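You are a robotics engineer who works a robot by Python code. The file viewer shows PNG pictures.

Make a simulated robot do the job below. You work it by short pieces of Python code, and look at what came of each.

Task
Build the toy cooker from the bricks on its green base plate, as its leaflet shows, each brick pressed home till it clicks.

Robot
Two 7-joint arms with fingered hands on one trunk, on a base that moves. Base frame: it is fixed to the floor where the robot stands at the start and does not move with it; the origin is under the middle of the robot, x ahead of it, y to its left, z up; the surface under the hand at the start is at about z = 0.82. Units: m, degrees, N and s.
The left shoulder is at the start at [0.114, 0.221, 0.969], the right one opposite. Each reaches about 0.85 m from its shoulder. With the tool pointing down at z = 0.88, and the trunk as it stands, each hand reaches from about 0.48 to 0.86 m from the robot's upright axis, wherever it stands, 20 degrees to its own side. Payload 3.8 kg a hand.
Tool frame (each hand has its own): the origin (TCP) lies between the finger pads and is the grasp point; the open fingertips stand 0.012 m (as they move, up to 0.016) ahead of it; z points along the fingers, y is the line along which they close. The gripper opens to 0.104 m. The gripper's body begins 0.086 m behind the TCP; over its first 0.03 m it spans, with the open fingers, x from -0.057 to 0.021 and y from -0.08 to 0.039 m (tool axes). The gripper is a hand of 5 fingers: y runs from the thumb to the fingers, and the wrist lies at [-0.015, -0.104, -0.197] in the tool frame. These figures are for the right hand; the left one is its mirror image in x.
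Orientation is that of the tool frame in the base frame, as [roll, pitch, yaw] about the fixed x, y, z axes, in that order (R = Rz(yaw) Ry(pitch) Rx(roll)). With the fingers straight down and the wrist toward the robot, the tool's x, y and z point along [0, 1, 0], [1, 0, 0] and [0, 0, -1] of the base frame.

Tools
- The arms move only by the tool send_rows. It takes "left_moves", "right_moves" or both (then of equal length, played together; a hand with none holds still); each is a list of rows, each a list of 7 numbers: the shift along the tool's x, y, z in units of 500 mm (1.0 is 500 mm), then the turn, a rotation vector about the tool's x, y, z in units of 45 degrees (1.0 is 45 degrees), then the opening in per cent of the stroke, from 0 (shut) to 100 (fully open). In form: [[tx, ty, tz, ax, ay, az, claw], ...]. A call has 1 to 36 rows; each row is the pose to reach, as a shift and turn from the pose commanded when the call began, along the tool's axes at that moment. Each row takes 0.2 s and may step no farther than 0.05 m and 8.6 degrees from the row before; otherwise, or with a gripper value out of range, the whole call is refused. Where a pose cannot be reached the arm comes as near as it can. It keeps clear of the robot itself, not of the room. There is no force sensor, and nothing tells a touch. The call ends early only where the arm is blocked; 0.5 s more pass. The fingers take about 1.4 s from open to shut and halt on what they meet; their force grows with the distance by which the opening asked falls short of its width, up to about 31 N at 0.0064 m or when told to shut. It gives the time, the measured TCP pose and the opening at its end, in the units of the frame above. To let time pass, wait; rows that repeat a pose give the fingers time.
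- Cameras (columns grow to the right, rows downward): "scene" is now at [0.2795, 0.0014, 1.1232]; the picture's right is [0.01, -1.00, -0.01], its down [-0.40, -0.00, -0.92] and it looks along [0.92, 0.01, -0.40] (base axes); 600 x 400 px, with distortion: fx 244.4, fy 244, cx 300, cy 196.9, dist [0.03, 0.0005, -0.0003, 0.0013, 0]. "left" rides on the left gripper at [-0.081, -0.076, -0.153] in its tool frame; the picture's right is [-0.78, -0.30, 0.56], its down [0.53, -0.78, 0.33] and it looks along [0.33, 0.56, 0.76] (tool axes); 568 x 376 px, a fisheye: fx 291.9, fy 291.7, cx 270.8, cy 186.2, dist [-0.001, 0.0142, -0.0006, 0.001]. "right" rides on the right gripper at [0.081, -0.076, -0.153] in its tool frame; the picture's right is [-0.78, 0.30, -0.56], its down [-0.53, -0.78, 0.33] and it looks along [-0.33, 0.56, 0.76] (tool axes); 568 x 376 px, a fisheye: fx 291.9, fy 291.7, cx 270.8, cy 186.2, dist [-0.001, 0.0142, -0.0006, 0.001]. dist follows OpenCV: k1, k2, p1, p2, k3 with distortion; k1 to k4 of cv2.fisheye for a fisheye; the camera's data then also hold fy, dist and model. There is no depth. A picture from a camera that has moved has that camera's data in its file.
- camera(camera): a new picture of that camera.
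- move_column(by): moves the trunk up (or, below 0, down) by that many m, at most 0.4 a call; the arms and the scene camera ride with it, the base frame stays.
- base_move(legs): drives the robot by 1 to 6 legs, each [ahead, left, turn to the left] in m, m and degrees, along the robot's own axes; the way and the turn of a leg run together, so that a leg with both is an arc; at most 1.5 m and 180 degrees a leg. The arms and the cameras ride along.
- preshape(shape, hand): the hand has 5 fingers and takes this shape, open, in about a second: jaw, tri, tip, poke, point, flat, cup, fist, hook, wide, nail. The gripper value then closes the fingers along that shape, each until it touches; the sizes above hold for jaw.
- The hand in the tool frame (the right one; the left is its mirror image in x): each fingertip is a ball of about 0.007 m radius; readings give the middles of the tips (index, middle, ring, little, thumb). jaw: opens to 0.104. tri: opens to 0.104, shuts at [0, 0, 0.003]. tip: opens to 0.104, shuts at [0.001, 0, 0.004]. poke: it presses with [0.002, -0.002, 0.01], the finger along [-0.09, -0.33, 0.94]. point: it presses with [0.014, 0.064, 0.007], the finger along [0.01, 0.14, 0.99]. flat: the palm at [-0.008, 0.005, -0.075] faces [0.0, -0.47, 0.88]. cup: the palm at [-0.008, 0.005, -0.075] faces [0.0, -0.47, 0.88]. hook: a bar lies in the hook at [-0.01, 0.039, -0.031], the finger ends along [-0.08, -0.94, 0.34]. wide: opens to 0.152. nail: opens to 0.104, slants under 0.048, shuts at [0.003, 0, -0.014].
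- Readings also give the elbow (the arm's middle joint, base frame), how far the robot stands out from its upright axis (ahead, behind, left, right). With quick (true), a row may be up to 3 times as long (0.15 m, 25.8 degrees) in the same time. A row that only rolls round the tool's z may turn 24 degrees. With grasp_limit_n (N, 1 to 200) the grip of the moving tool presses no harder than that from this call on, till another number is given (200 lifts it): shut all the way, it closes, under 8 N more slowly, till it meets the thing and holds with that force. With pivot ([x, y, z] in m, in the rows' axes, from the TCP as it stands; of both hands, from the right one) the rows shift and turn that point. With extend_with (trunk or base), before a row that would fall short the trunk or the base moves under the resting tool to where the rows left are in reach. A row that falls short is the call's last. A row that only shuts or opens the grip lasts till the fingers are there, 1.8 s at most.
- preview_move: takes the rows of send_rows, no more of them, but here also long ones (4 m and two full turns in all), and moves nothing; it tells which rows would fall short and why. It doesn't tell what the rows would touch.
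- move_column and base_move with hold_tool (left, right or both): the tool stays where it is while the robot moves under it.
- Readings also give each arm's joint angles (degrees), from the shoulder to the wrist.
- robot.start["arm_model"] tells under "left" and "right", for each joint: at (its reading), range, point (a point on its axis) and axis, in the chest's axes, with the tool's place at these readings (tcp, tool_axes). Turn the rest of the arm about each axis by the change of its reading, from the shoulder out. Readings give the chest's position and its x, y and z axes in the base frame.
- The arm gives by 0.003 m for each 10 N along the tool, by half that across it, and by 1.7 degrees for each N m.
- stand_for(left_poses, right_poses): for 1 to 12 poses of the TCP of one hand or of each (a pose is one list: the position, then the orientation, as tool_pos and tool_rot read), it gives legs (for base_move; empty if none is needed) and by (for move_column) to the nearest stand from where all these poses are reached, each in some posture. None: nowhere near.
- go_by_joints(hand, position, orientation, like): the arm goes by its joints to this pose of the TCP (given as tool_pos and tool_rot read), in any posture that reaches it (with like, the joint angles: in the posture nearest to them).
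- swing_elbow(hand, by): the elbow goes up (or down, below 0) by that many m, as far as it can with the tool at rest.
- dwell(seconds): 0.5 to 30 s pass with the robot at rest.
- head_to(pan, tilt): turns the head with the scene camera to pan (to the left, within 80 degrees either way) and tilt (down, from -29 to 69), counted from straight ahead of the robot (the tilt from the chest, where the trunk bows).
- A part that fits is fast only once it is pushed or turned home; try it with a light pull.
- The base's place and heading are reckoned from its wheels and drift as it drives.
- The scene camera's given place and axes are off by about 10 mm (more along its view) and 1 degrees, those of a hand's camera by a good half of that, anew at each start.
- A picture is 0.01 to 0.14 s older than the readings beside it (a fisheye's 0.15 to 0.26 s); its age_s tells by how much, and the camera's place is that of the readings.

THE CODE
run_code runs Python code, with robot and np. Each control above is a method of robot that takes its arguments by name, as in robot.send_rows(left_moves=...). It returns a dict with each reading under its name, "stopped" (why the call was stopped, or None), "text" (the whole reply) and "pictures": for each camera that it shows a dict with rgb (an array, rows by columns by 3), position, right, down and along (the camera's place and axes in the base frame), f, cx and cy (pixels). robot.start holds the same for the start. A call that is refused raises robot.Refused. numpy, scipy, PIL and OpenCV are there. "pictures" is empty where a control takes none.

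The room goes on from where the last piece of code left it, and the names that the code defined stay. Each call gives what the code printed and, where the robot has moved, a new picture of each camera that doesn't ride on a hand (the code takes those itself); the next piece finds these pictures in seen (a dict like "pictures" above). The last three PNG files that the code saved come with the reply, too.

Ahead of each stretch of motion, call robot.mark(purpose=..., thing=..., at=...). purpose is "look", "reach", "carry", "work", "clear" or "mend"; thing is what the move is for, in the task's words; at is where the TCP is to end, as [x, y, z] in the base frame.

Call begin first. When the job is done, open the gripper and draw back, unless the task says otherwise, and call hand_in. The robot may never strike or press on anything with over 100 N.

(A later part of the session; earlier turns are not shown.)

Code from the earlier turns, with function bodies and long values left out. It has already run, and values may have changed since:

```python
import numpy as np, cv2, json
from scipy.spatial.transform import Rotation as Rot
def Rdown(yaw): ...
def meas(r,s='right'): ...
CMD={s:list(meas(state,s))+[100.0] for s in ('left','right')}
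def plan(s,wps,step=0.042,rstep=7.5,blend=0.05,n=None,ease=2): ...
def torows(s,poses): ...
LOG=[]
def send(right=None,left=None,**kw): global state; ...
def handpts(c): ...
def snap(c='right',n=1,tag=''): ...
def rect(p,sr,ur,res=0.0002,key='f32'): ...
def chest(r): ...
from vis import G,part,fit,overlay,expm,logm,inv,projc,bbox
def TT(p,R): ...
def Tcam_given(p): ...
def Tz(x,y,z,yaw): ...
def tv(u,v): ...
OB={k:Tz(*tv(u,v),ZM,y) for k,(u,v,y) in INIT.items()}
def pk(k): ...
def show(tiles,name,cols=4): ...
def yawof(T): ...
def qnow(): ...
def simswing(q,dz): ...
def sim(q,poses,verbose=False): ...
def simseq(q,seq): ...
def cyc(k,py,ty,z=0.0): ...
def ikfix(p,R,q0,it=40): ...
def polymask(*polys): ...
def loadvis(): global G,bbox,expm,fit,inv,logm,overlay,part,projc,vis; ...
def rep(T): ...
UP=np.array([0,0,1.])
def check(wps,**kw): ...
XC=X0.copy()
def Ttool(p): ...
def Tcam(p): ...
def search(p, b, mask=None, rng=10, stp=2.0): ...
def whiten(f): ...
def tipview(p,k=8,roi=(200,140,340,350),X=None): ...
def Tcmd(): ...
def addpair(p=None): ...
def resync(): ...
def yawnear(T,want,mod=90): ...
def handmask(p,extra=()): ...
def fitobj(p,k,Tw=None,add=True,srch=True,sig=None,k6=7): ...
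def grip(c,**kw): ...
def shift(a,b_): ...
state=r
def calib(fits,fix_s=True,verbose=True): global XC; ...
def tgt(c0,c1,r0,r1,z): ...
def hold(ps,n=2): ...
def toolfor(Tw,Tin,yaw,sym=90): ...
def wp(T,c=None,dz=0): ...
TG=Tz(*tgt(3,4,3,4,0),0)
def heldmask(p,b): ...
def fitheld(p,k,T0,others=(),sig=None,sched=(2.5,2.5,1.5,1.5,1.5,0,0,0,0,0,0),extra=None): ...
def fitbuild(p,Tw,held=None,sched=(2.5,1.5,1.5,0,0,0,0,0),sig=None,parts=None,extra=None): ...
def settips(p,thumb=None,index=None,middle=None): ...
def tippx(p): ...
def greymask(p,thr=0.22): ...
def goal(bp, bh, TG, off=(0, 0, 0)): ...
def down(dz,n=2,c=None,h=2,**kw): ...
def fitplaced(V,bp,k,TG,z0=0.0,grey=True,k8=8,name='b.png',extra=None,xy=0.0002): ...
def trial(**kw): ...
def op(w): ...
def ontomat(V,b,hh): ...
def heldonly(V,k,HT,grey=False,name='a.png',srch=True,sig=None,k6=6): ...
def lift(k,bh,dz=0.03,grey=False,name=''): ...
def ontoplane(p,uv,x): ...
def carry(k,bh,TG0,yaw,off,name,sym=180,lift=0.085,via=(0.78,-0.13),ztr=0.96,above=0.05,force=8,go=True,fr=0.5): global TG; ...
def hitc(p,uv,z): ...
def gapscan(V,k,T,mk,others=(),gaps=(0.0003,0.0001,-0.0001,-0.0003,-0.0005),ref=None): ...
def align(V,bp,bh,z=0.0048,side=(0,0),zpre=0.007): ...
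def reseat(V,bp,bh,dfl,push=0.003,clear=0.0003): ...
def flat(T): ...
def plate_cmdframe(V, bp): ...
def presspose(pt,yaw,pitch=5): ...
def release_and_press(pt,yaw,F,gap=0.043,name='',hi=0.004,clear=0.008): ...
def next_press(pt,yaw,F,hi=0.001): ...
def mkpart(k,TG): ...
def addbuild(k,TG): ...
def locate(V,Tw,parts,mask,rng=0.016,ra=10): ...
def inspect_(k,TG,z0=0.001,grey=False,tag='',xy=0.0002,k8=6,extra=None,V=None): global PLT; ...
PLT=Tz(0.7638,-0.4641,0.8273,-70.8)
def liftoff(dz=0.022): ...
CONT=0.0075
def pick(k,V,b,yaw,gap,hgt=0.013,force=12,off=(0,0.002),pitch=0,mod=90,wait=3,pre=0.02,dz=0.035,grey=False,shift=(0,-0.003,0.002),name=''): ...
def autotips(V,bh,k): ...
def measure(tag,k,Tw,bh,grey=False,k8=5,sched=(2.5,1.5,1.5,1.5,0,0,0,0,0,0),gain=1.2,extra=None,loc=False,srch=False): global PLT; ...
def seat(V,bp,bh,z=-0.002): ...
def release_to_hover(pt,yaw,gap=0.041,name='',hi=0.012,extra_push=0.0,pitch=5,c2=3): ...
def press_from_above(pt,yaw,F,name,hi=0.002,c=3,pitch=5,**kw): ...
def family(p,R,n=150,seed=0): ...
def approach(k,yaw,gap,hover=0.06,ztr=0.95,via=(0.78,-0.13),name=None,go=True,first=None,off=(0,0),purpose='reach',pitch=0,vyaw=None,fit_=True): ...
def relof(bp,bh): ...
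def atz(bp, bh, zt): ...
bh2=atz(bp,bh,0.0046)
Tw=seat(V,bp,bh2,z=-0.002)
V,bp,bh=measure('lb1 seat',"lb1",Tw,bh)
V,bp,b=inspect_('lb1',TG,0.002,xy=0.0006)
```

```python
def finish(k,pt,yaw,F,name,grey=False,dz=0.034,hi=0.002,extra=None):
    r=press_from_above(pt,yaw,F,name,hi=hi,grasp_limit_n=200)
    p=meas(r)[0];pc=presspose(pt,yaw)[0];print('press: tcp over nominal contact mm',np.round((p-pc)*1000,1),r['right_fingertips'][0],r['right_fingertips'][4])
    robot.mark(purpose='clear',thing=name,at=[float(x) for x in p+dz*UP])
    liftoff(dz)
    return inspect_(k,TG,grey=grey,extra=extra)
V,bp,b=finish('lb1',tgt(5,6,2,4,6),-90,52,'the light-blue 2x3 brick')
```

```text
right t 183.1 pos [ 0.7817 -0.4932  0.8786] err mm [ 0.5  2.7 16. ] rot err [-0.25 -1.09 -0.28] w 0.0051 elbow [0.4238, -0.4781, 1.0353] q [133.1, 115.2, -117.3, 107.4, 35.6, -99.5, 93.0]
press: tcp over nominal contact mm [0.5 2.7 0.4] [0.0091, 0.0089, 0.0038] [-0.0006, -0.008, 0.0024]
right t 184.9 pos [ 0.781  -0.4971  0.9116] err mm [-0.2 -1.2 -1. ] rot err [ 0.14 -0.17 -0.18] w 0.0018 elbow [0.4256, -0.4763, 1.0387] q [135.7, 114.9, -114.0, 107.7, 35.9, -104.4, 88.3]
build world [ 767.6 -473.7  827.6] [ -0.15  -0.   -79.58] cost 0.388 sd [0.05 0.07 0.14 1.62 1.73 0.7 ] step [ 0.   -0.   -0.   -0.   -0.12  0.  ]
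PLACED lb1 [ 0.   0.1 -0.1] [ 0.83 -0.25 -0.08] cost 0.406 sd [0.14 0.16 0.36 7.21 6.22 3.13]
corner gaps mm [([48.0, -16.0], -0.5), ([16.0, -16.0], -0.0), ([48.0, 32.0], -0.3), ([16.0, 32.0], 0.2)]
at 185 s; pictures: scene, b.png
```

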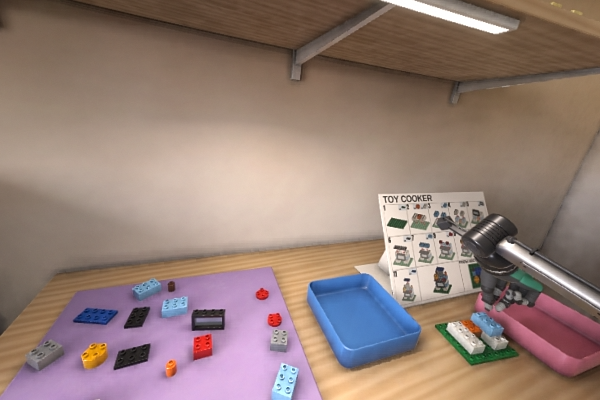

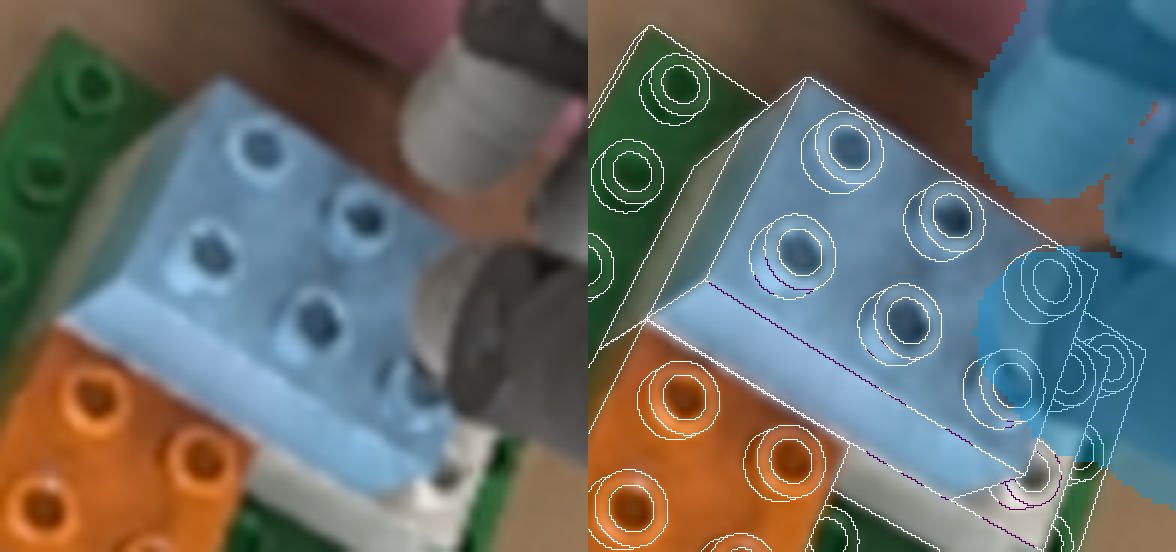

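```python
addbuild('lb1',TG)
for l in LOG[-3:]: print(l['time'],l['right_tool_pos'],l['right_width'],l['right_fingertips'])
for l in LOG:
    if l['right_width']<0.008 and l['time']>60: print(l['time'],l['right_tool_pos'],l['right_tool_rot'],l['right_width'],[l['right_fingertips'][i] for i in (0,1,4)])
print(CONT)
```

```text
181.1 [0.7822, -0.4954, 0.8902] 0.0105 [[0.0077, 0.0114, 0.0031], [-0.0088, 0.0114, 0.0039], [-0.0257, -0.0075, -0.055], [-0.0359, -0.008, -0.0619], [-0.0006, -0.0152, 0.0032]]
183.1 [0.7817, -0.4932, 0.8786] 0.0051 [[0.0091, 0.0089, 0.0038], [-0.008, 0.0083, 0.004], [-0.0257, -0.0075, -0.055], [-0.0359, -0.008, -0.0619], [-0.0006, -0.008, 0.0024]]
184.9 [0.781, -0.4971, 0.9116] 0.0018 [[0.0092, 0.0085, 0.0033], [-0.0091, 0.0076, 0.0041], [-0.025, -0.0066, -0.0562], [-0.0359, -0.008, -0.0619], [0.0007, -0.0102, 0.003]]
71.4 [0.7724, -0.4639, 0.8709] [176.5, -0.1, 107.8] 0.0035 [[0.0087, 0.0078, 0.0033], [-0.0088, 0.0077, 0.0045], [-0.0006, -0.0092, 0.0027]]
72.8 [0.773, -0.4616, 0.8604] [175.9, 0.0, 107.6] 0.0026 [[0.0076, 0.0076, 0.0044], [-0.0088, 0.0077, 0.0045], [-0.0006, -0.0092, 0.0027]]
74.1 [0.7721, -0.4612, 0.86] [175.6, 0.2, 107.7] 0.0038 [[0.0091, 0.0076, 0.0024], [-0.0083, 0.0078, 0.0026], [-0.0006, -0.0092, 0.0027]]
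75.4 [0.7722, -0.4609, 0.8601] [175.3, 0.2, 107.6] 0.0034 [[0.0082, 0.007, 0.0033], [-0.0091, 0.0082, 0.0031], [-0.0006, -0.0092, 0.0027]]
88.4 [0.7466, -0.4279, 0.8611] [175.0, 10.7, 114.2] 0.0 [[0.0072, 0.0012, 0.0042], [-0.0084, 0.0019, 0.0027], [0.0004, -0.0058, 0.0021]]
129.7 [0.7907, -0.4876, 0.858] [174.7, -0.5, 19.4] 0.004 [[0.0081, 0.0035, 0.0014], [-0.0089, -0.0013, -0.0015], [0.0007, -0.004, -0.0001]]
131.4 [0.7888, -0.4883, 0.8886] [174.9, -0.1, 19.2] 0.0032 [[0.0085, 0.0092, 0.0045], [-0.0089, 0.0082, 0.004], [0.0, -0.0104, 0.0031]]
133.9 [0.7728, -0.4993, 0.86] [173.5, -1.1, 12.3] 0.004 [[0.0081, 0.0075, 0.0038], [-0.0089, 0.0074, 0.003], [0.0, -0.0104, 0.0031]]
135.4 [0.7741, -0.4983, 0.8957] [175.1, -0.1, 12.6] 0.0039 [[0.0078, 0.0094, 0.0037], [-0.0095, 0.009, 0.0037], [0.0, -0.0104, 0.0031]]
159.5 [0.7634, -0.4348, 0.8595] [174.1, -1.2, 13.8] 0.0051 [[0.0085, 0.0082, 0.0027], [-0.009, 0.0061, 0.0022], [0.0007, -0.0024, 0.0005]]
161.2 [0.7631, -0.4357, 0.8943] [175.1, -0.1, 13.7] 0.0023 [[0.0078, 0.0082, 0.0043], [-0.0087, 0.0096, 0.0046], [0.0007, -0.01, 0.0034]]
183.1 [0.7817, -0.4932, 0.8786] [174.5, -1.0, 13.5] 0.0051 [[0.0091, 0.0089, 0.0038], [-0.008, 0.0083, 0.004], [-0.0006, -0.008, 0.0024]]
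184.9 [0.781, -0.4971, 0.9116] [175.1, -0.2, 13.6] 0.0018 [[0.0092, 0.0085, 0.0033], [-0.0091, 0.0076, 0.0041], [0.0007, -0.0102, 0.003]]
0.0075
at 185 s; pictures: none, as the robot has not moved
```

```python
V,b=approach('lb2',yawnear(OB['lb2'],71,90),0.05,name='second light-blue 2x3 brick',off=(0,0.002),hover=0.055,via=(0.77,-0.2),ztr=0.955)
```

```text
25 bad 0 minelbow 1.038 margin 5 end elbow [ 0.521 -0.448  1.095] q [ 134   92 -127  138   85  -51    3]
every row is in reach
right t 190.0 pos [ 0.6609 -0.0372  0.8862] err mm [ 0.5  0.9 -0.4] rot err [-0.03 -0.09  0.1 ] w 0.0482 elbow [0.5176, -0.4462, 1.095] q [127.2, 92.2, -119.2, 138.0, 85.3, -51.5, 2.5]
lb2 world [660.3 -39.9 832.5] [ -0.16   0.12 -19.45] tool [-1.2 -2.2 53.5] [ 179.92   -0.12 -179.02] cost 0.391 step 0.0
at 190 s; pictures: scene, a.png
```

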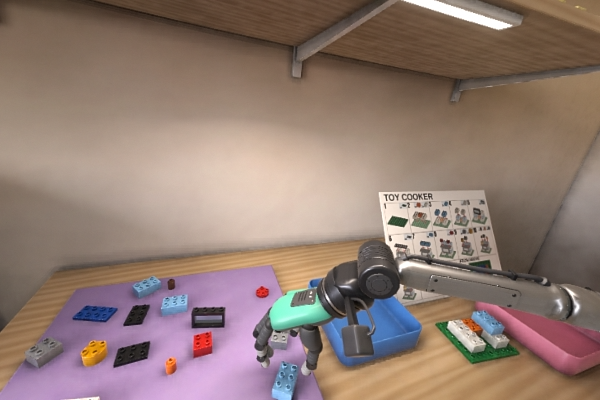

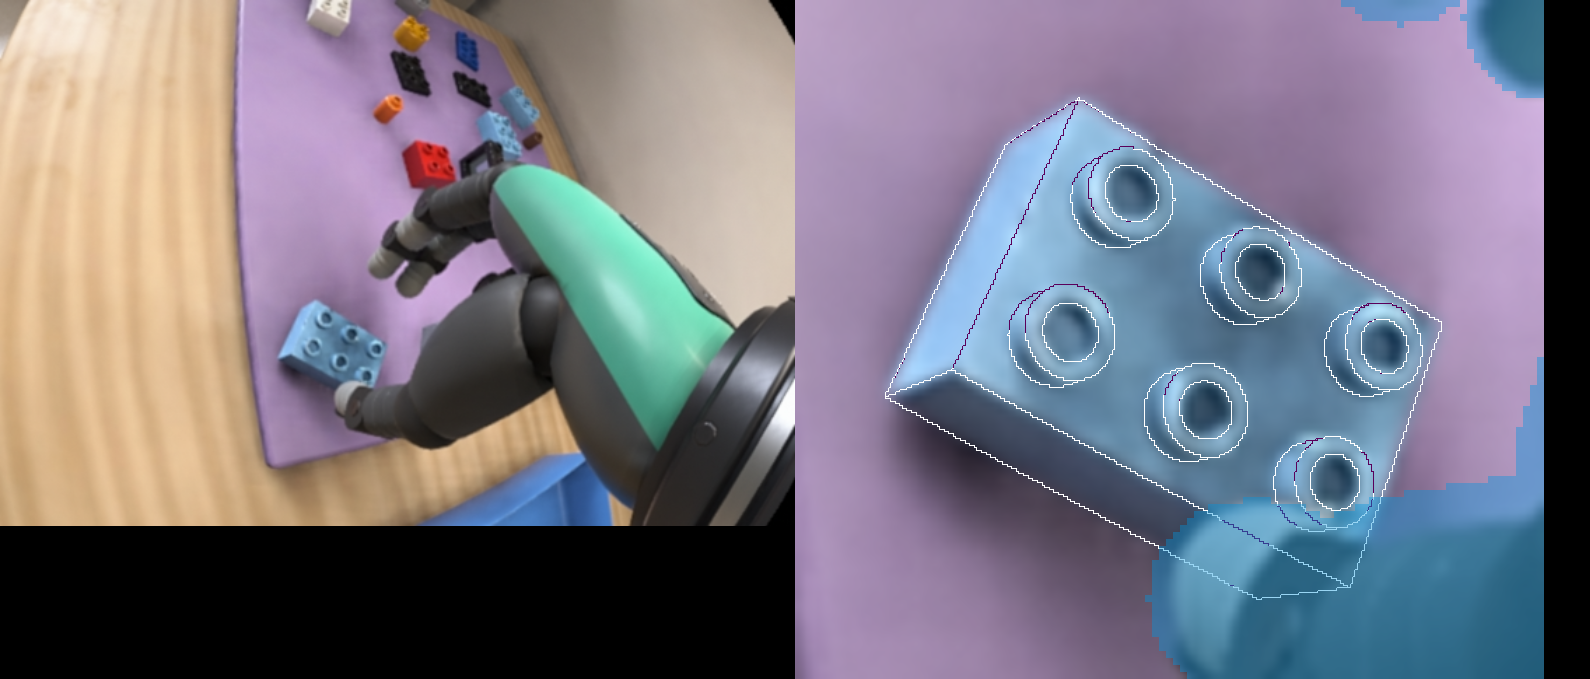

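```python
Vl,bh=pick('lb2',V,b,71,0.044,hgt=0.013,force=12,off=(0,0.002),grey=False,mod=90,name='second light-blue 2x3 brick')
TG0=Tz(*tgt(1,2,2,4,3),90)
carry('lb2',bh,TG0,yawof(PLT),off=(0,0,0.013),name='x',sym=180,fr=0.5,via=(0.77,-0.2),lift=0.055,ztr=0.96,above=0.05,force=8,go=False)
```

```text
grasp at [ 0.6622 -0.0382  0.8446] 70.4
right t 193.0 pos [ 0.662  -0.0382  0.8453] err mm [-0.2 -0.   0.7] rot err [-0.09  0.03  0.18] w 0.0179 elbow [0.5226, -0.4474, 1.0915] q [121.6, 90.9, -122.4, 136.8, 78.0, -45.2, 4.9]
[[0.0084, 0.0152, 0.0044], [-0.0091, 0.0161, 0.0043], [-0.0001, -0.0193, 0.0037]]
right t 194.6 pos [ 0.6639 -0.0377  0.8794] err mm [ 1.7  0.5 -0.2] rot err [0.   0.   0.18] w 0.0167 elbow [0.5184, -0.4468, 1.0902] q [124.1, 92.1, -117.6, 137.9, 83.5, -50.5, 3.9]
[[0.0084, 0.0152, 0.0044], [-0.0086, 0.0148, 0.0046], [-0.0001, -0.0193, 0.0037]]
held lb2 tool [ 0.4 -2.2 12.2] [ 179.02   -0.28 -179.54] cost 0.481 sd [0.18 0.29 0.36 5.88 4.69 2.81] step [ 0.01 -0.    0.   -0.08 -0.31 -0.24]
27 bad 0 minelbow 1.060 margin 3 end elbow [ 0.438 -0.479  1.06 ] q [ 125  111 -114  112   45 -104  104]
every row is in reach
at 195 s; pictures: scene, a.png
```

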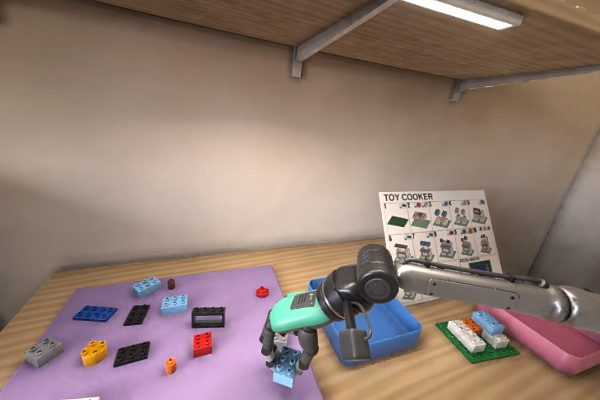

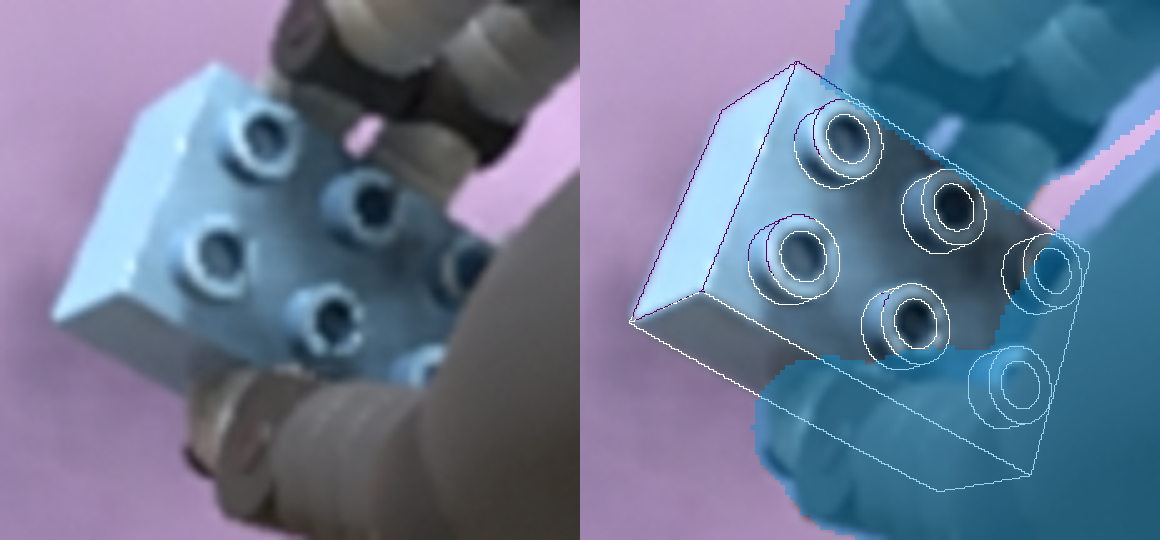

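```python
carry('lb2',bh,TG0,yawof(PLT),off=(0,0,0.012),name='second light-blue 2x3 brick',sym=180,fr=0.5,via=(0.77,-0.2),lift=0.055,ztr=0.96,above=0.05,force=8)
HZ=[(XC@bh['T'])[:3,3]]
V,bp,bh=measure('lb2 over',"lb2",PLT,bh,grey=False,loc=True)
```

```text
27 bad 0 minelbow 1.060 margin 3 end elbow [ 0.438 -0.479  1.06 ] q [ 125  111 -114  112   45 -104  104]
every row is in reach
right t 200.2 pos [ 0.7705 -0.4434  0.8709] err mm [ 0.7 -0.6 -0.2] rot err [ 0.19 -0.05 -0.18] w 0.0175 elbow [0.4386, -0.4809, 1.0561] q [126.9, 111.1, -115.5, 111.5, 44.7, -103.6, 103.5]
build world [ 769.4 -474.6  828.4] [ -0.04   0.05 -79.54] cost 0.241 sd [0.07 0.06 0.12 1.89 2.01 0.77] step [ 0.   -0.   -0.    0.06 -0.02  0.01]
held lb2 tool [ 0.4 -2.1 12.4] [ 179.91   -0.19 -179.75] cost 0.461 sd [0.22 0.31 0.44 7.41 6.71 3.87] step [-0.   -0.01  0.01 -0.18 -0.21 -0.01]
REL (plate axes) [-0.1 -0.7 10.7] [-0.1  -0.75  0.14]
at 200 s; pictures: scene, b.png
```

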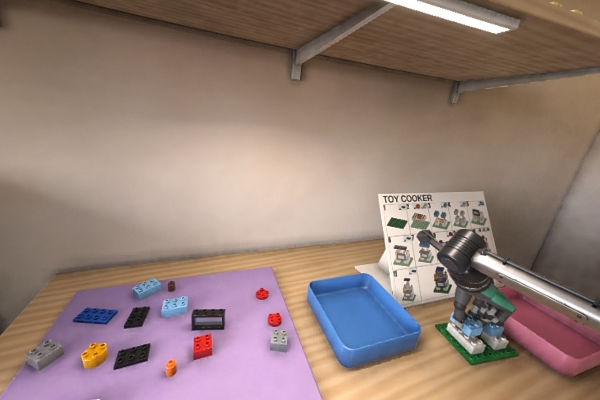

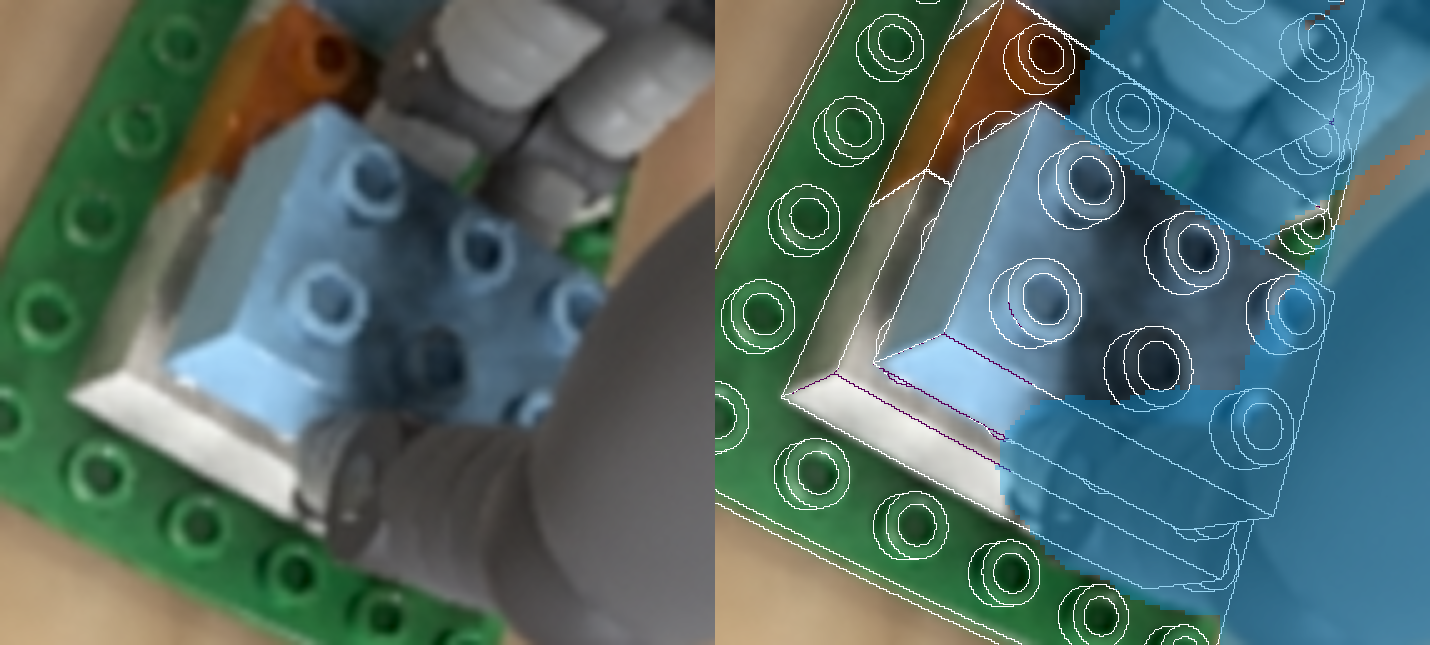

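```python
bh2=atz(bp,bh,0.0111)
Tw=align(V,bp,bh2,z=0.005,zpre=0.0075)
V,bp,bh=measure('lb2 al',"lb2",Tw,bh)
bh2=atz(bp,bh,0.005)
```

```text
REL at z [-0.3 -0.5 11.1] [-0.1  -0.75  0.14]
right t 201.2 pos [ 0.7701 -0.4431  0.8635] err mm [-0.3  0.1 -1.4] rot err [-0.07  0.01  0.16] w 0.0175 elbow [0.4382, -0.4775, 1.0566] q [126.7, 111.2, -115.9, 111.2, 44.9, -102.6, 103.8]
build world [ 768.5 -474.   828.4] [ -0.13  -0.11 -79.52] cost 0.203 sd [0.07 0.06 0.11 2.04 2.05 0.73] step [ 0.   -0.   -0.    0.01  0.02 -0.02]
held lb2 tool [ 0.2 -2.  12.6] [ 179.89    0.04 -179.68] cost 0.407 sd [0.22 0.31 0.44 7.34 6.6  3.78] step [-0.01  0.   -0.01 -0.11  0.31 -0.02]
REL (plate axes) [ 0.2 -0.7  5.2] [-0.06  0.06  0.12]
REL at z [ 0.2 -0.8  5. ] [-0.06  0.06  0.12]
at 201 s; pictures: scene, b.png
```

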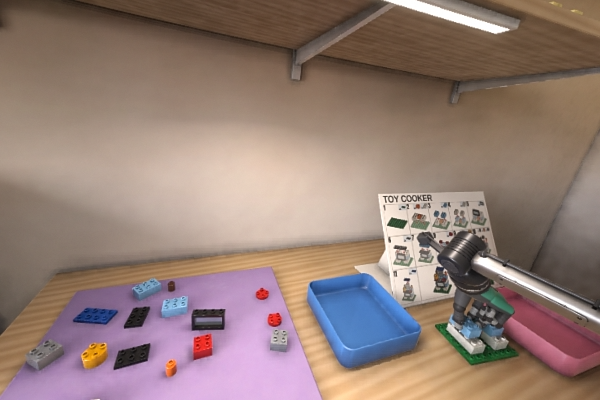

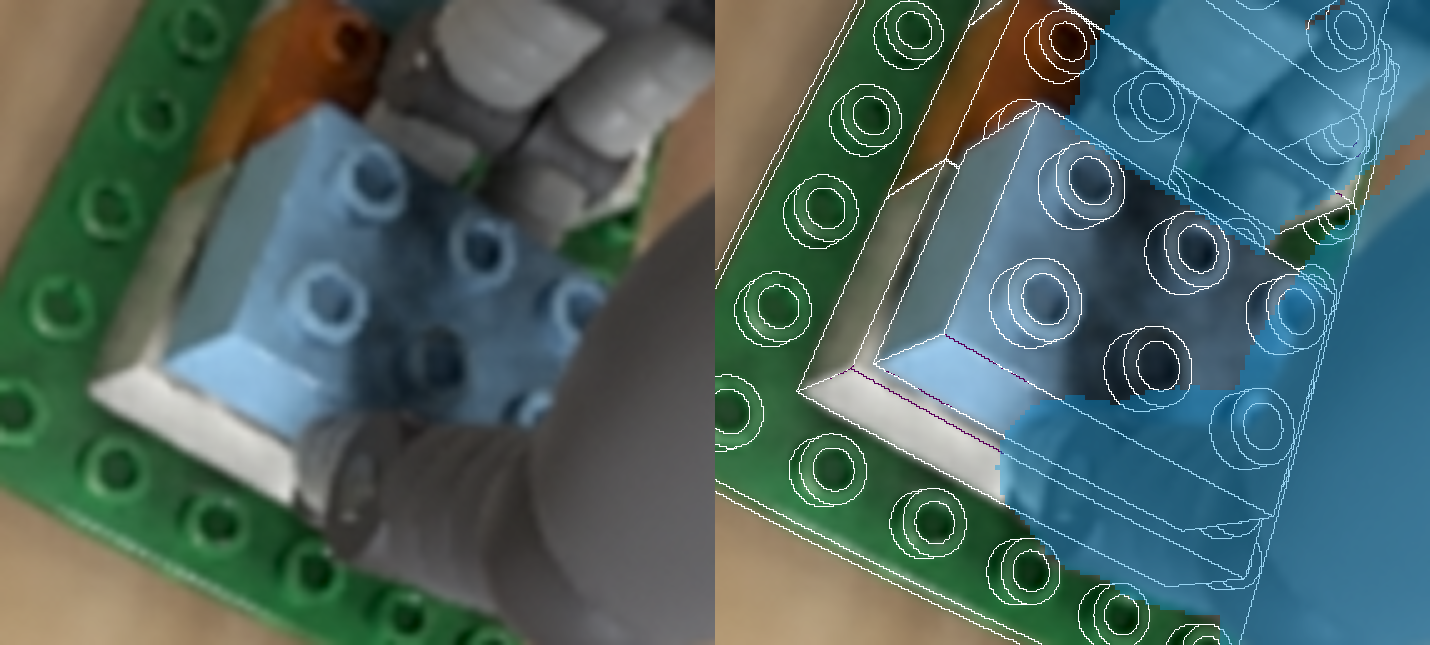

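```python
robot.mark(purpose='work',thing='press the second light-blue 2x3 brick onto its studs',at=[float(x) for x in goal(bp,bh,TG)[:3,3]])
Tw=seat(V,bp,bh,z=-0.002)
V,bp,bh=measure('lb2 seat',"lb2",Tw,bh)
```

```text
right t 202.7 pos [ 0.7716 -0.4422  0.8621] err mm [0.6 0.7 4.3] rot err [-0.14 -0.35  0.17] w 0.0182 elbow [0.4404, -0.4791, 1.056] q [126.4, 110.9, -116.4, 111.1, 44.8, -102.0, 104.6]
build world [ 767.7 -473.2  827.8] [ -0.13  -0.1  -79.57] cost 0.229 sd [0.07 0.06 0.11 2.12 2.03 0.72] step [-0.    0.    0.01  0.02 -0.02  0.02]
held lb2 tool [ 0.  -0.9 12.3] [-178.67    0.   -179.66] cost 0.408 sd [0.3  0.44 0.56 9.37 7.01 4.31] step [-0.04 -0.09  0.1  -1.6  -0.05 -0.36]
REL (plate axes) [ 0.4 -0.1  2.4] [ 0.11 -1.65 -0.01]
at 203 s; pictures: scene, b.png
```

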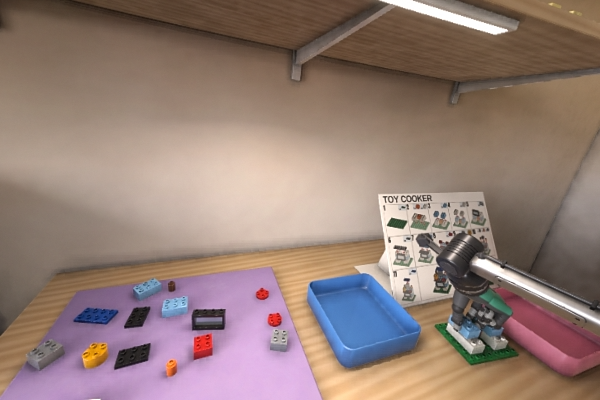

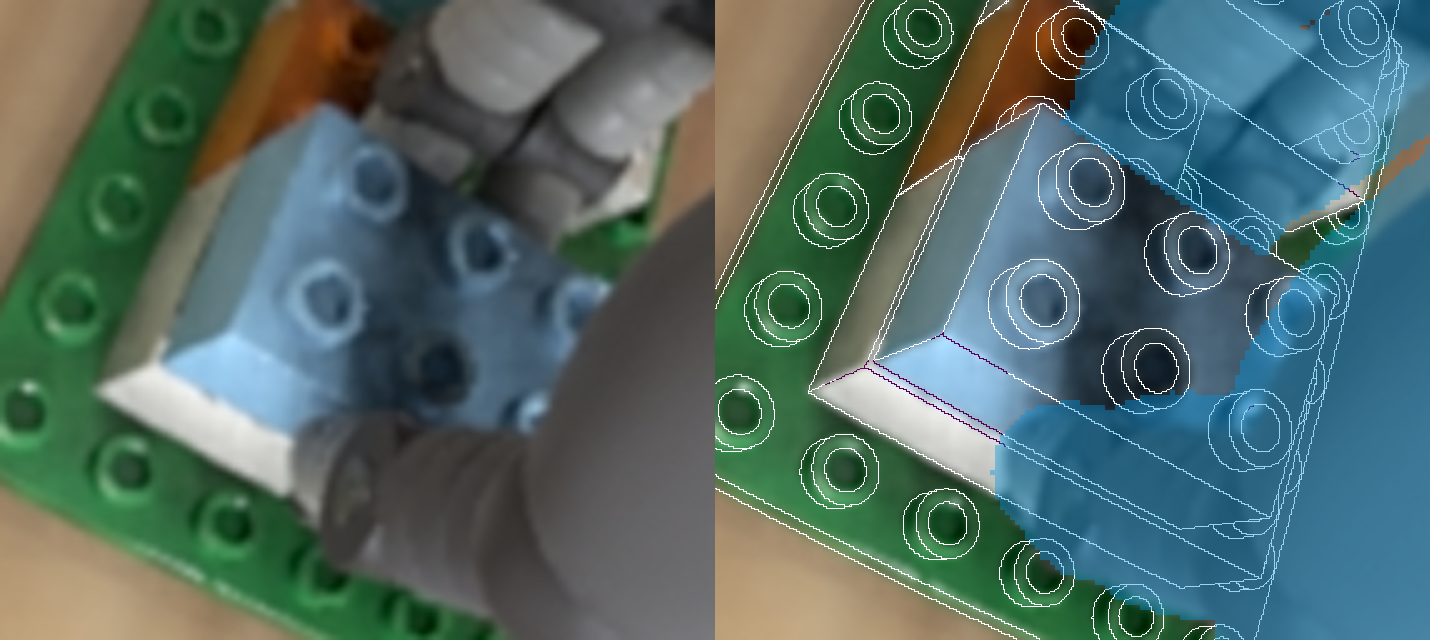

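```python
pt=tgt(1,2,2,4,6)+np.array([0.0012,0,0])
release_to_hover(pt,-90,name='the second light-blue 2x3 brick',extra_push=0.002,gap=0.04)
V,bp,b=inspect_('lb2',TG,0.002,xy=0.0006)
```

```text
right t 207.4 pos [ 0.7699 -0.4411  0.8909] err mm [-0.1  0.4  1. ] rot err [-0.14 -0.33  0.07] w 0.0062 elbow [0.4398, -0.4769, 1.0585] q [127.1, 110.4, -114.5, 114.1, 41.2, -107.3, 104.4]
build world [ 769.3 -484.1  828. ] [  0.04  -0.05 -81.83] cost 0.260 sd [0.12 0.08 0.16 2.58 2.88 1.13] step [-0.   -0.    0.01 -0.09 -0.09  0.02]
PLACED lb2 [ 0.8 -0.1  4.5] [ 0.29 -3.15  0.2 ] cost 0.755 sd [ 0.36  0.51  1.13 19.31 18.56  4.65]
corner gaps mm [([-48.0, 32.0], 3.1), ([-16.0, 32.0], 3.2), ([-48.0, -16.0], 5.7), ([-16.0, -16.0], 5.9)]
at 207 s; pictures: scene, b.png
```

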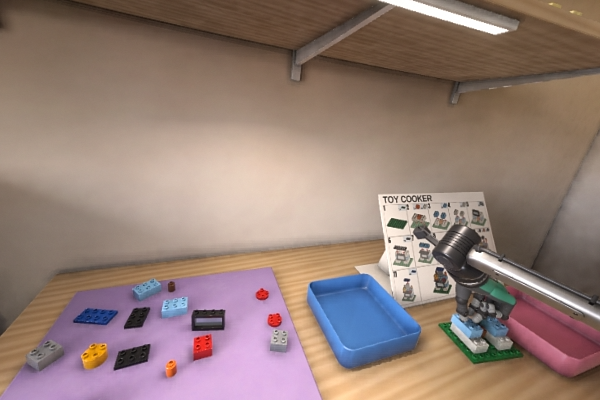

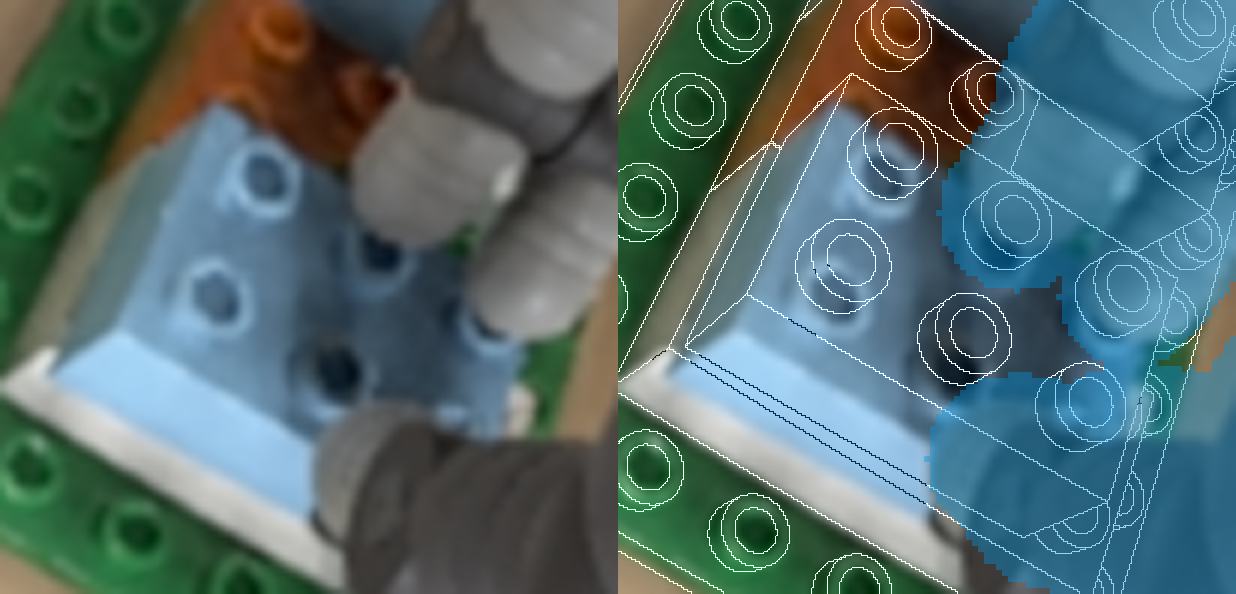

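```python
def fitloose(V,bp,k,TG,off,k8=6,grey=False,sig=None,name='b.png',srch=False,extra=None):
    b=dict(T=bp['T']@TT(off,np.eye(3))@TG,parts=pk(k),sig=sig or [0.005,0.005,0.001,0.05,0.05,0.1]);mk=heldmask(V,None)
    if grey:mk|=greymask(V)
    if extra is not None:mk|=extra
    if srch: search(V,b,mk,rng=6)
    o=fit(V,[b,dict(bp,free=False)],mk,sched=(2.5,2.5,1.5,1.5,0,0,0,0,0,0),margin=6)
    print('LOOSE',k,rep(relof(bp,b)),'cost %.3f'%o['cost'],'sd',np.round(np.sqrt(np.diag(b['C']))*1000,2))
    im,ov=overlay(V,[bp,b],o['roi'],k8,mk,1.2);show([im,ov],name);return b
V=snap(n=3,tag='lb2 loose')
b=fitloose(V,bp,'lb2',TG,(-0.005,0,0.004))
print(state['right_fingertips'])
```

```text
LOOSE lb2 [-4.4  0.6  3.2] [0.37 0.14 1.57] cost 0.516 sd [ 0.31  0.43  0.61  9.77 10.25  6.21]
[[0.0083, 0.0109, 0.004], [-0.0083, 0.0089, 0.0044], [-0.0257, -0.0073, -0.0571], [-0.0369, -0.008, -0.0618], [0.0002, -0.0127, 0.0031]]
at 207 s; pictures: b.png
```

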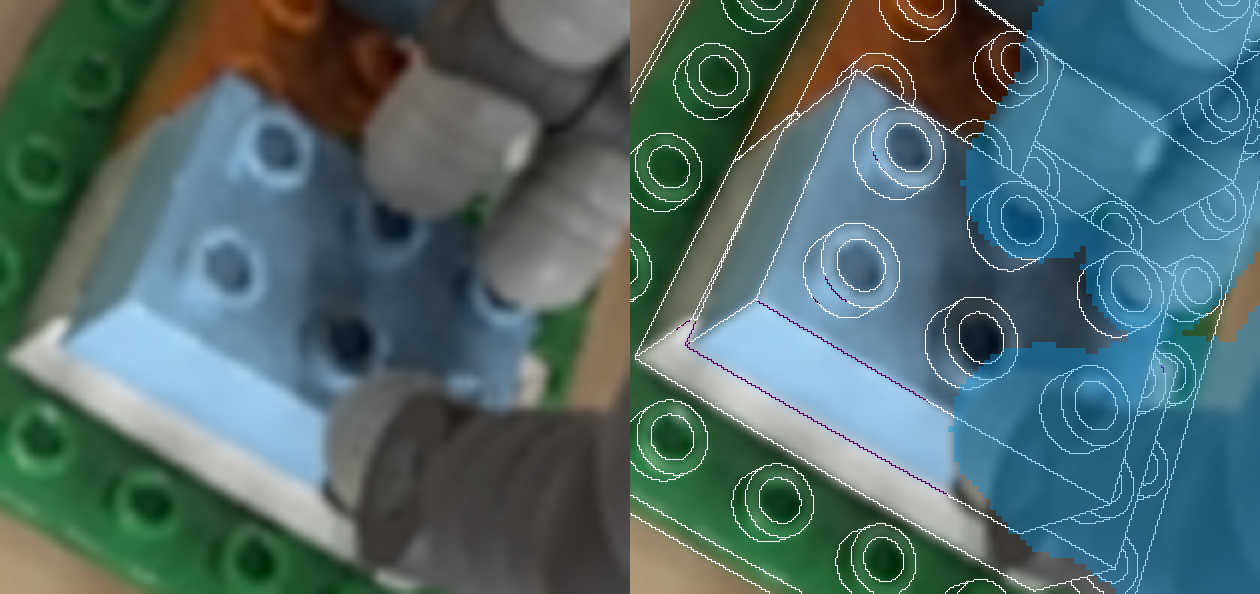

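```python
b2=atz(bp,b,0.0039)
Tb=Tcam(V)@b2['T'];Tb=flat(Tb);print(rep(Tb))
y=yawnear(Tb,yawof(PLT),90);R=Rdown(y);pg=Tb[:3,3]+0.0152*UP+R@np.r_[0,0.002,0];c=op(0.042)
robot.mark(purpose='mend',thing='grip the second light-blue 2x3 brick anew',at=[float(x) for x in pg])
p0=CMD['right'][0]
ps=plan('right',[(np.r_[pg[:2],p0[2]],R,c)],step=0.01,rstep=3,ease=0,n=3)
ps+=[(np.r_[pg[:2],p0[2]-0.001],R,c)]+[(pg+UP*z,R,c) for z in (0.017,0.009,0.003,0)]
print(len(ps),pg,y)
r=send(ps+[ps[-1]]+[(pg,R,0)]*3+hold([(pg+UP*0.002,R,0),(pg+UP*0.004,R,0)]),grasp_limit_n=10)
print(r['right_fingertips'])
bh=dict(T=inv(XC)@TT((0,-0.002,0.0),np.eye(3))@inv(TT(pg,R))@Tb,parts=pk('lb2'))
V,bp,bh=measure('lb2 regrip',"lb2",PLT,bh,loc=True,srch=True)
```

```text
REL at z [-4.9  0.9  3.9] [0.37 0.14 1.57]
[ 772.8 -446.4  851.1] [   0.      0.   -170.26]
8 [ 0.7732 -0.4483  0.8663] -80.26000058038466
right t 211.2 pos [ 0.7729 -0.4481  0.8693] err mm [-0.3  0.2 -1. ] rot err [ 0.03 -0.2   0.26] w 0.0269 elbow [0.4374, -0.4767, 1.0597] q [126.8, 111.0, -115.2, 110.0, 45.4, -102.6, 103.5]
[[0.0088, 0.0212, 0.0044], [-0.0085, 0.0204, 0.004], [-0.0244, -0.0069, -0.0632], [-0.0355, -0.0071, -0.0677], [0.0015, -0.0205, 0.0032]]
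build world [ 770.2 -484.7  827.3] [ -0.12  -0.12 -81.89] cost 0.229 sd [0.09 0.06 0.13 2.04 2.29 0.78] step [-0.   -0.    0.    0.05  0.02 -0.01]
held lb2 tool [ 0.3  0.8 15.7] [-178.67    1.04 -178.46] cost 0.396 sd [0.21 0.26 0.38 6.91 5.97 3.35] step [-0.    0.    0.01  0.19  0.02 -0.08]
REL (plate axes) [-3.3  0.3  7.1] [-0.77 -0.98  0.31]
at 211 s; pictures: scene, b.png
```

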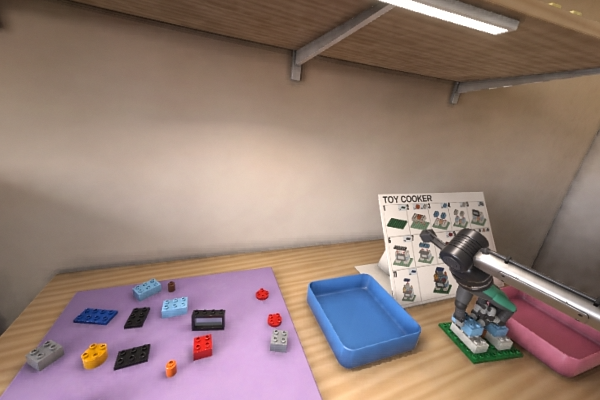

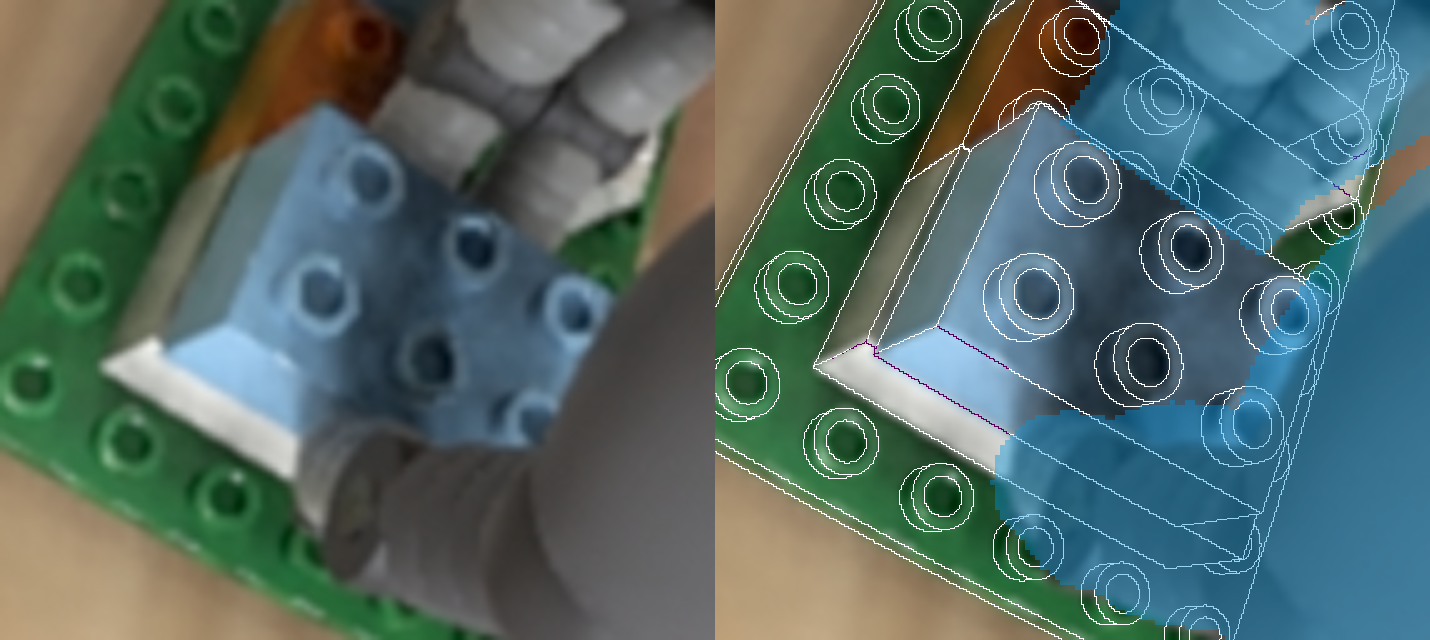

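```python
robot.mark(purpose='mend',thing='set the second light-blue 2x3 brick on its studs again',at=[float(x) for x in goal(bp,bh,TG)[:3,3]])
Tw=align(V,bp,bh,z=0.0048,zpre=0.0062)
V,bp,bh=measure('lb2 al2',"lb2",Tw,bh)
print(state['right_fingertips'])
```

```text
right t 212.3 pos [ 0.7734 -0.4529  0.8681] err mm [ 0.3 -1.   0.1] rot err [-0.04 -0.11  0.07] w 0.0264 elbow [0.4365, -0.4794, 1.0578] q [126.9, 111.7, -115.0, 109.5, 45.8, -101.7, 103.4]
build world [ 770.2 -484.7  827.7] [ -0.16  -0.23 -81.86] cost 0.206 sd [0.08 0.06 0.13 2.08 2.2  0.71] step [ 0.   -0.   -0.    0.07 -0.06 -0.02]
held lb2 tool [-0.3  1.  16.1] [-178.69    2.52 -178.07] cost 0.402 sd [0.24 0.29 0.43 7.46 6.83 3.73] step [-0.   -0.01  0.01 -0.25  0.1   0.03]
REL (plate axes) [ 0.3 -0.2  4.8] [-1.49 -0.05 -0.54]
[[0.0084, 0.0206, 0.004], [-0.0085, 0.0204, 0.004], [-0.0248, -0.0055, -0.0648], [-0.0361, -0.0048, -0.0705], [0.0015, -0.0205, 0.0032]]
at 212 s; pictures: scene, b.png
```

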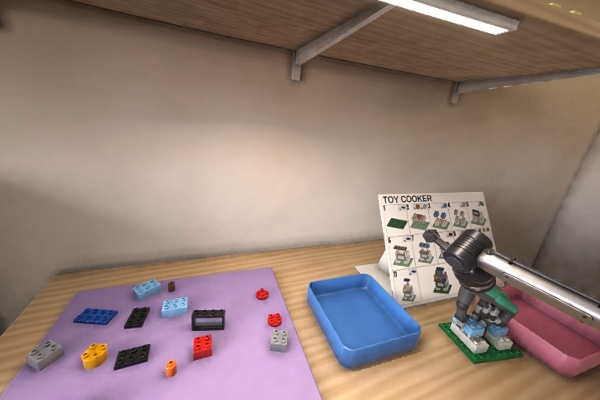

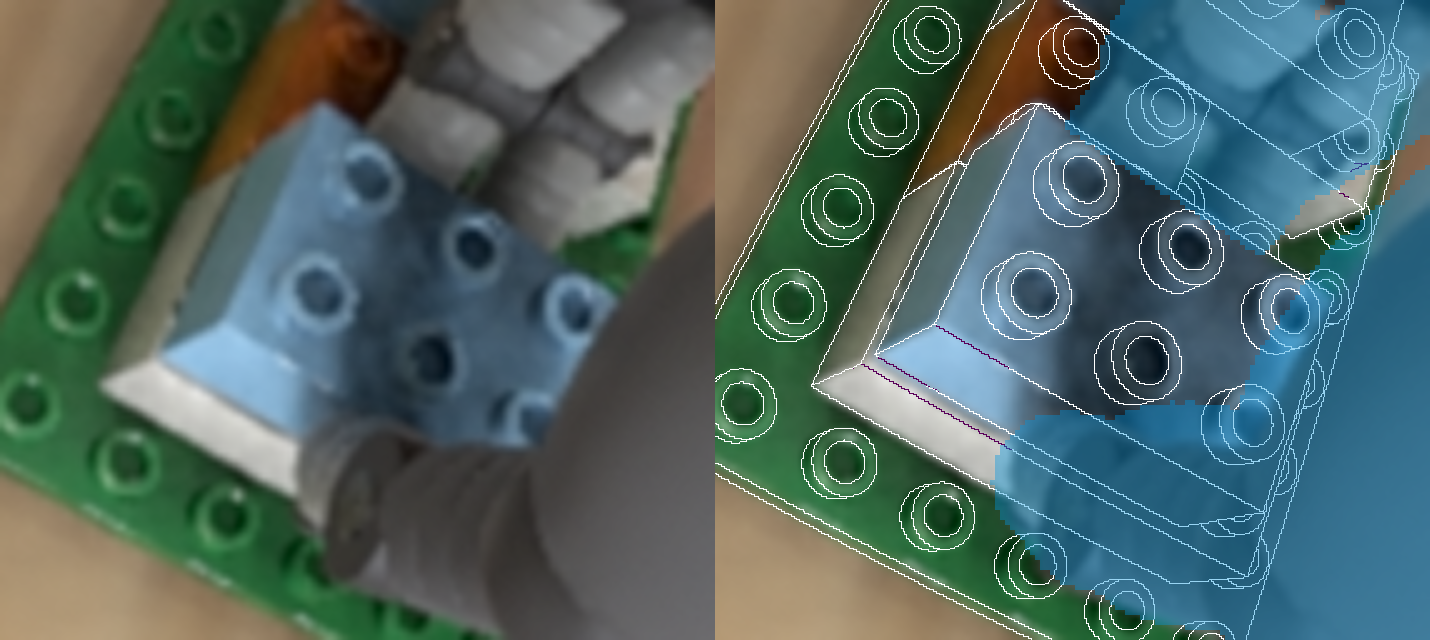

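```python
Tw=seat(V,bp,bh,z=-0.003)
V,bp,bh=measure('lb2 seat2',"lb2",Tw,bh)
print(state['right_fingertips'])
```

```text
right t 213.8 pos [ 0.7724 -0.4514  0.8655] err mm [-0.4  0.3  5.3] rot err [-0.12 -0.25  0.12] w 0.0269 elbow [0.4292, -0.4779, 1.05] q [127.1, 113.3, -114.8, 111.0, 44.8, -100.4, 103.6]
build world [ 771.3 -485.5  827.3] [  0.14  -0.31 -81.81] cost 0.240 sd [0.08 0.06 0.13 2.16 2.32 0.81] step [ 0.   -0.   -0.    0.11 -0.06  0.05]
held lb2 tool [-0.5  1.5 15.1] [-176.55    3.18 -178.05] cost 0.406 sd [0.25 0.34 0.48 8.6  7.35 3.72] step [-0.06 -0.04  0.05 -0.62  1.81 -0.14]
REL (plate axes) [ 0.  -0.7  2.9] [-0.78 -2.21 -0.03]
[[0.0084, 0.0206, 0.004], [-0.0093, 0.02, 0.0039], [-0.0248, -0.0035, -0.0649], [-0.0361, -0.0048, -0.0705], [-0.0002, -0.0205, 0.0026]]
at 214 s; pictures: scene, b.png
```

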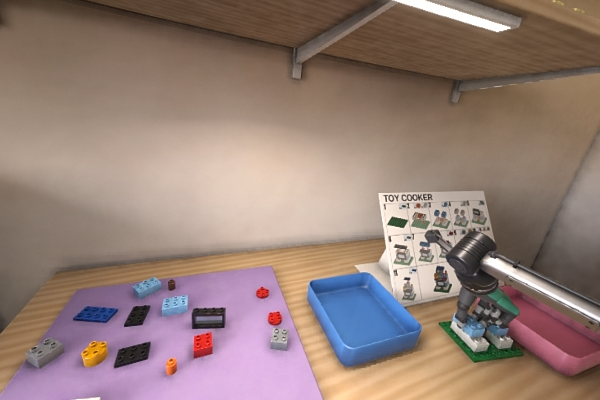

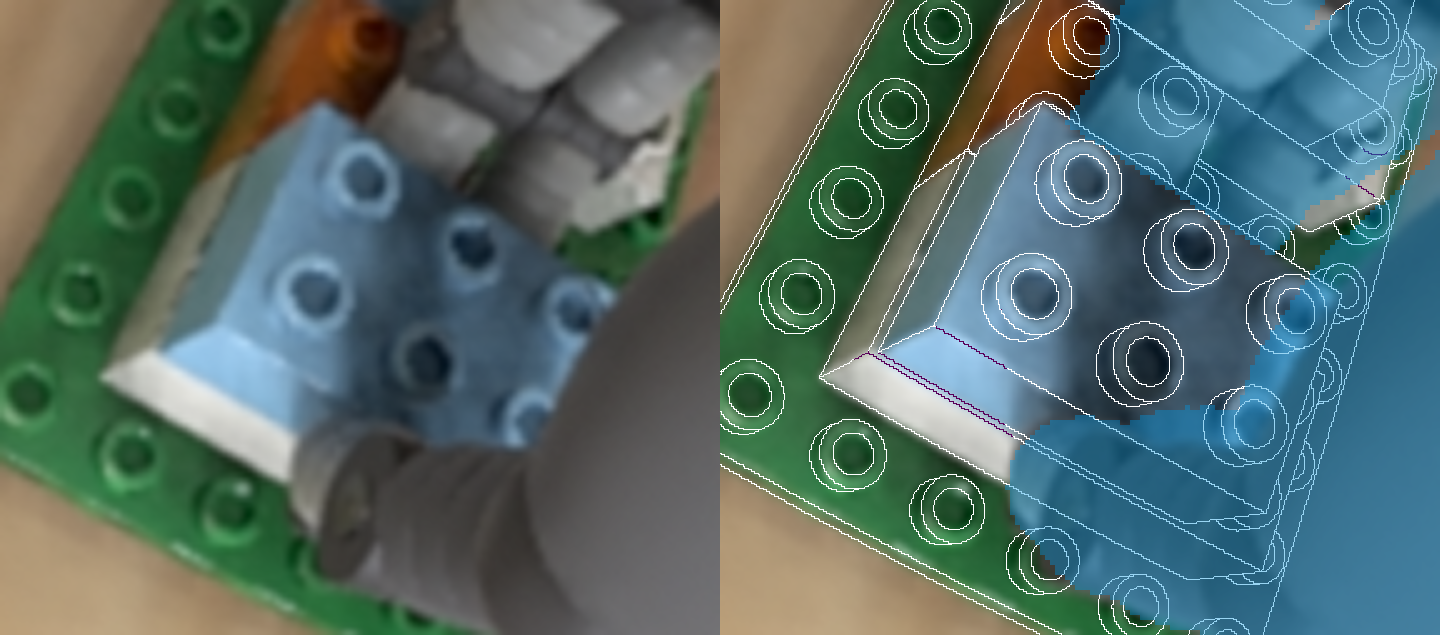

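```python
p,R,c=CMD['right'];ex=PLT[:3,0];ey=PLT[:3,1]
R2=Rot.from_rotvec(np.radians(1.5)*ey).as_matrix()@R
d=0.0012*ex+0.0012*ey
r=send(hold([(p+d*0.5-UP*0.001,R,c),(p+d-UP*0.002,R2,c),(p+d-UP*0.004,R2,c)]),grasp_limit_n=16)
V,bp,bh=measure('lb2 seat3',"lb2",PLT,bh)
print(state['right_fingertips'])
```

```text
right t 214.9 pos [ 0.7734 -0.4523  0.8629] err mm [-0.8  0.5  6.7] rot err [-0.29 -0.43  0.07] w 0.0276 elbow [0.4296, -0.4797, 1.0481] q [127.2, 113.4, -114.7, 110.1, 45.8, -99.5, 103.1]
build world [ 770.2 -485.9  826.6] [  0.09  -0.23 -81.77] cost 0.251 sd [0.08 0.06 0.13 2.27 2.43 0.82] step [-0.   -0.    0.   -0.07 -0.01 -0.03]
held lb2 tool [-0.8  0.9 13.5] [-175.57    3.31 -178.25] cost 0.423 sd [0.24 0.33 0.46 8.79 6.77 3.61] step [-0.01 -0.01  0.01 -0.15  0.26 -0.12]
REL (plate axes) [-0.2 -0.4  3.2] [-0.74 -1.98  0.14]
[[0.0078, 0.0194, 0.0034], [-0.0088, 0.02, 0.0041], [-0.0261, -0.0038, -0.0647], [-0.0361, -0.0048, -0.0705], [-0.0002, -0.0205, 0.0026]]
at 215 s; pictures: scene, b.png
```

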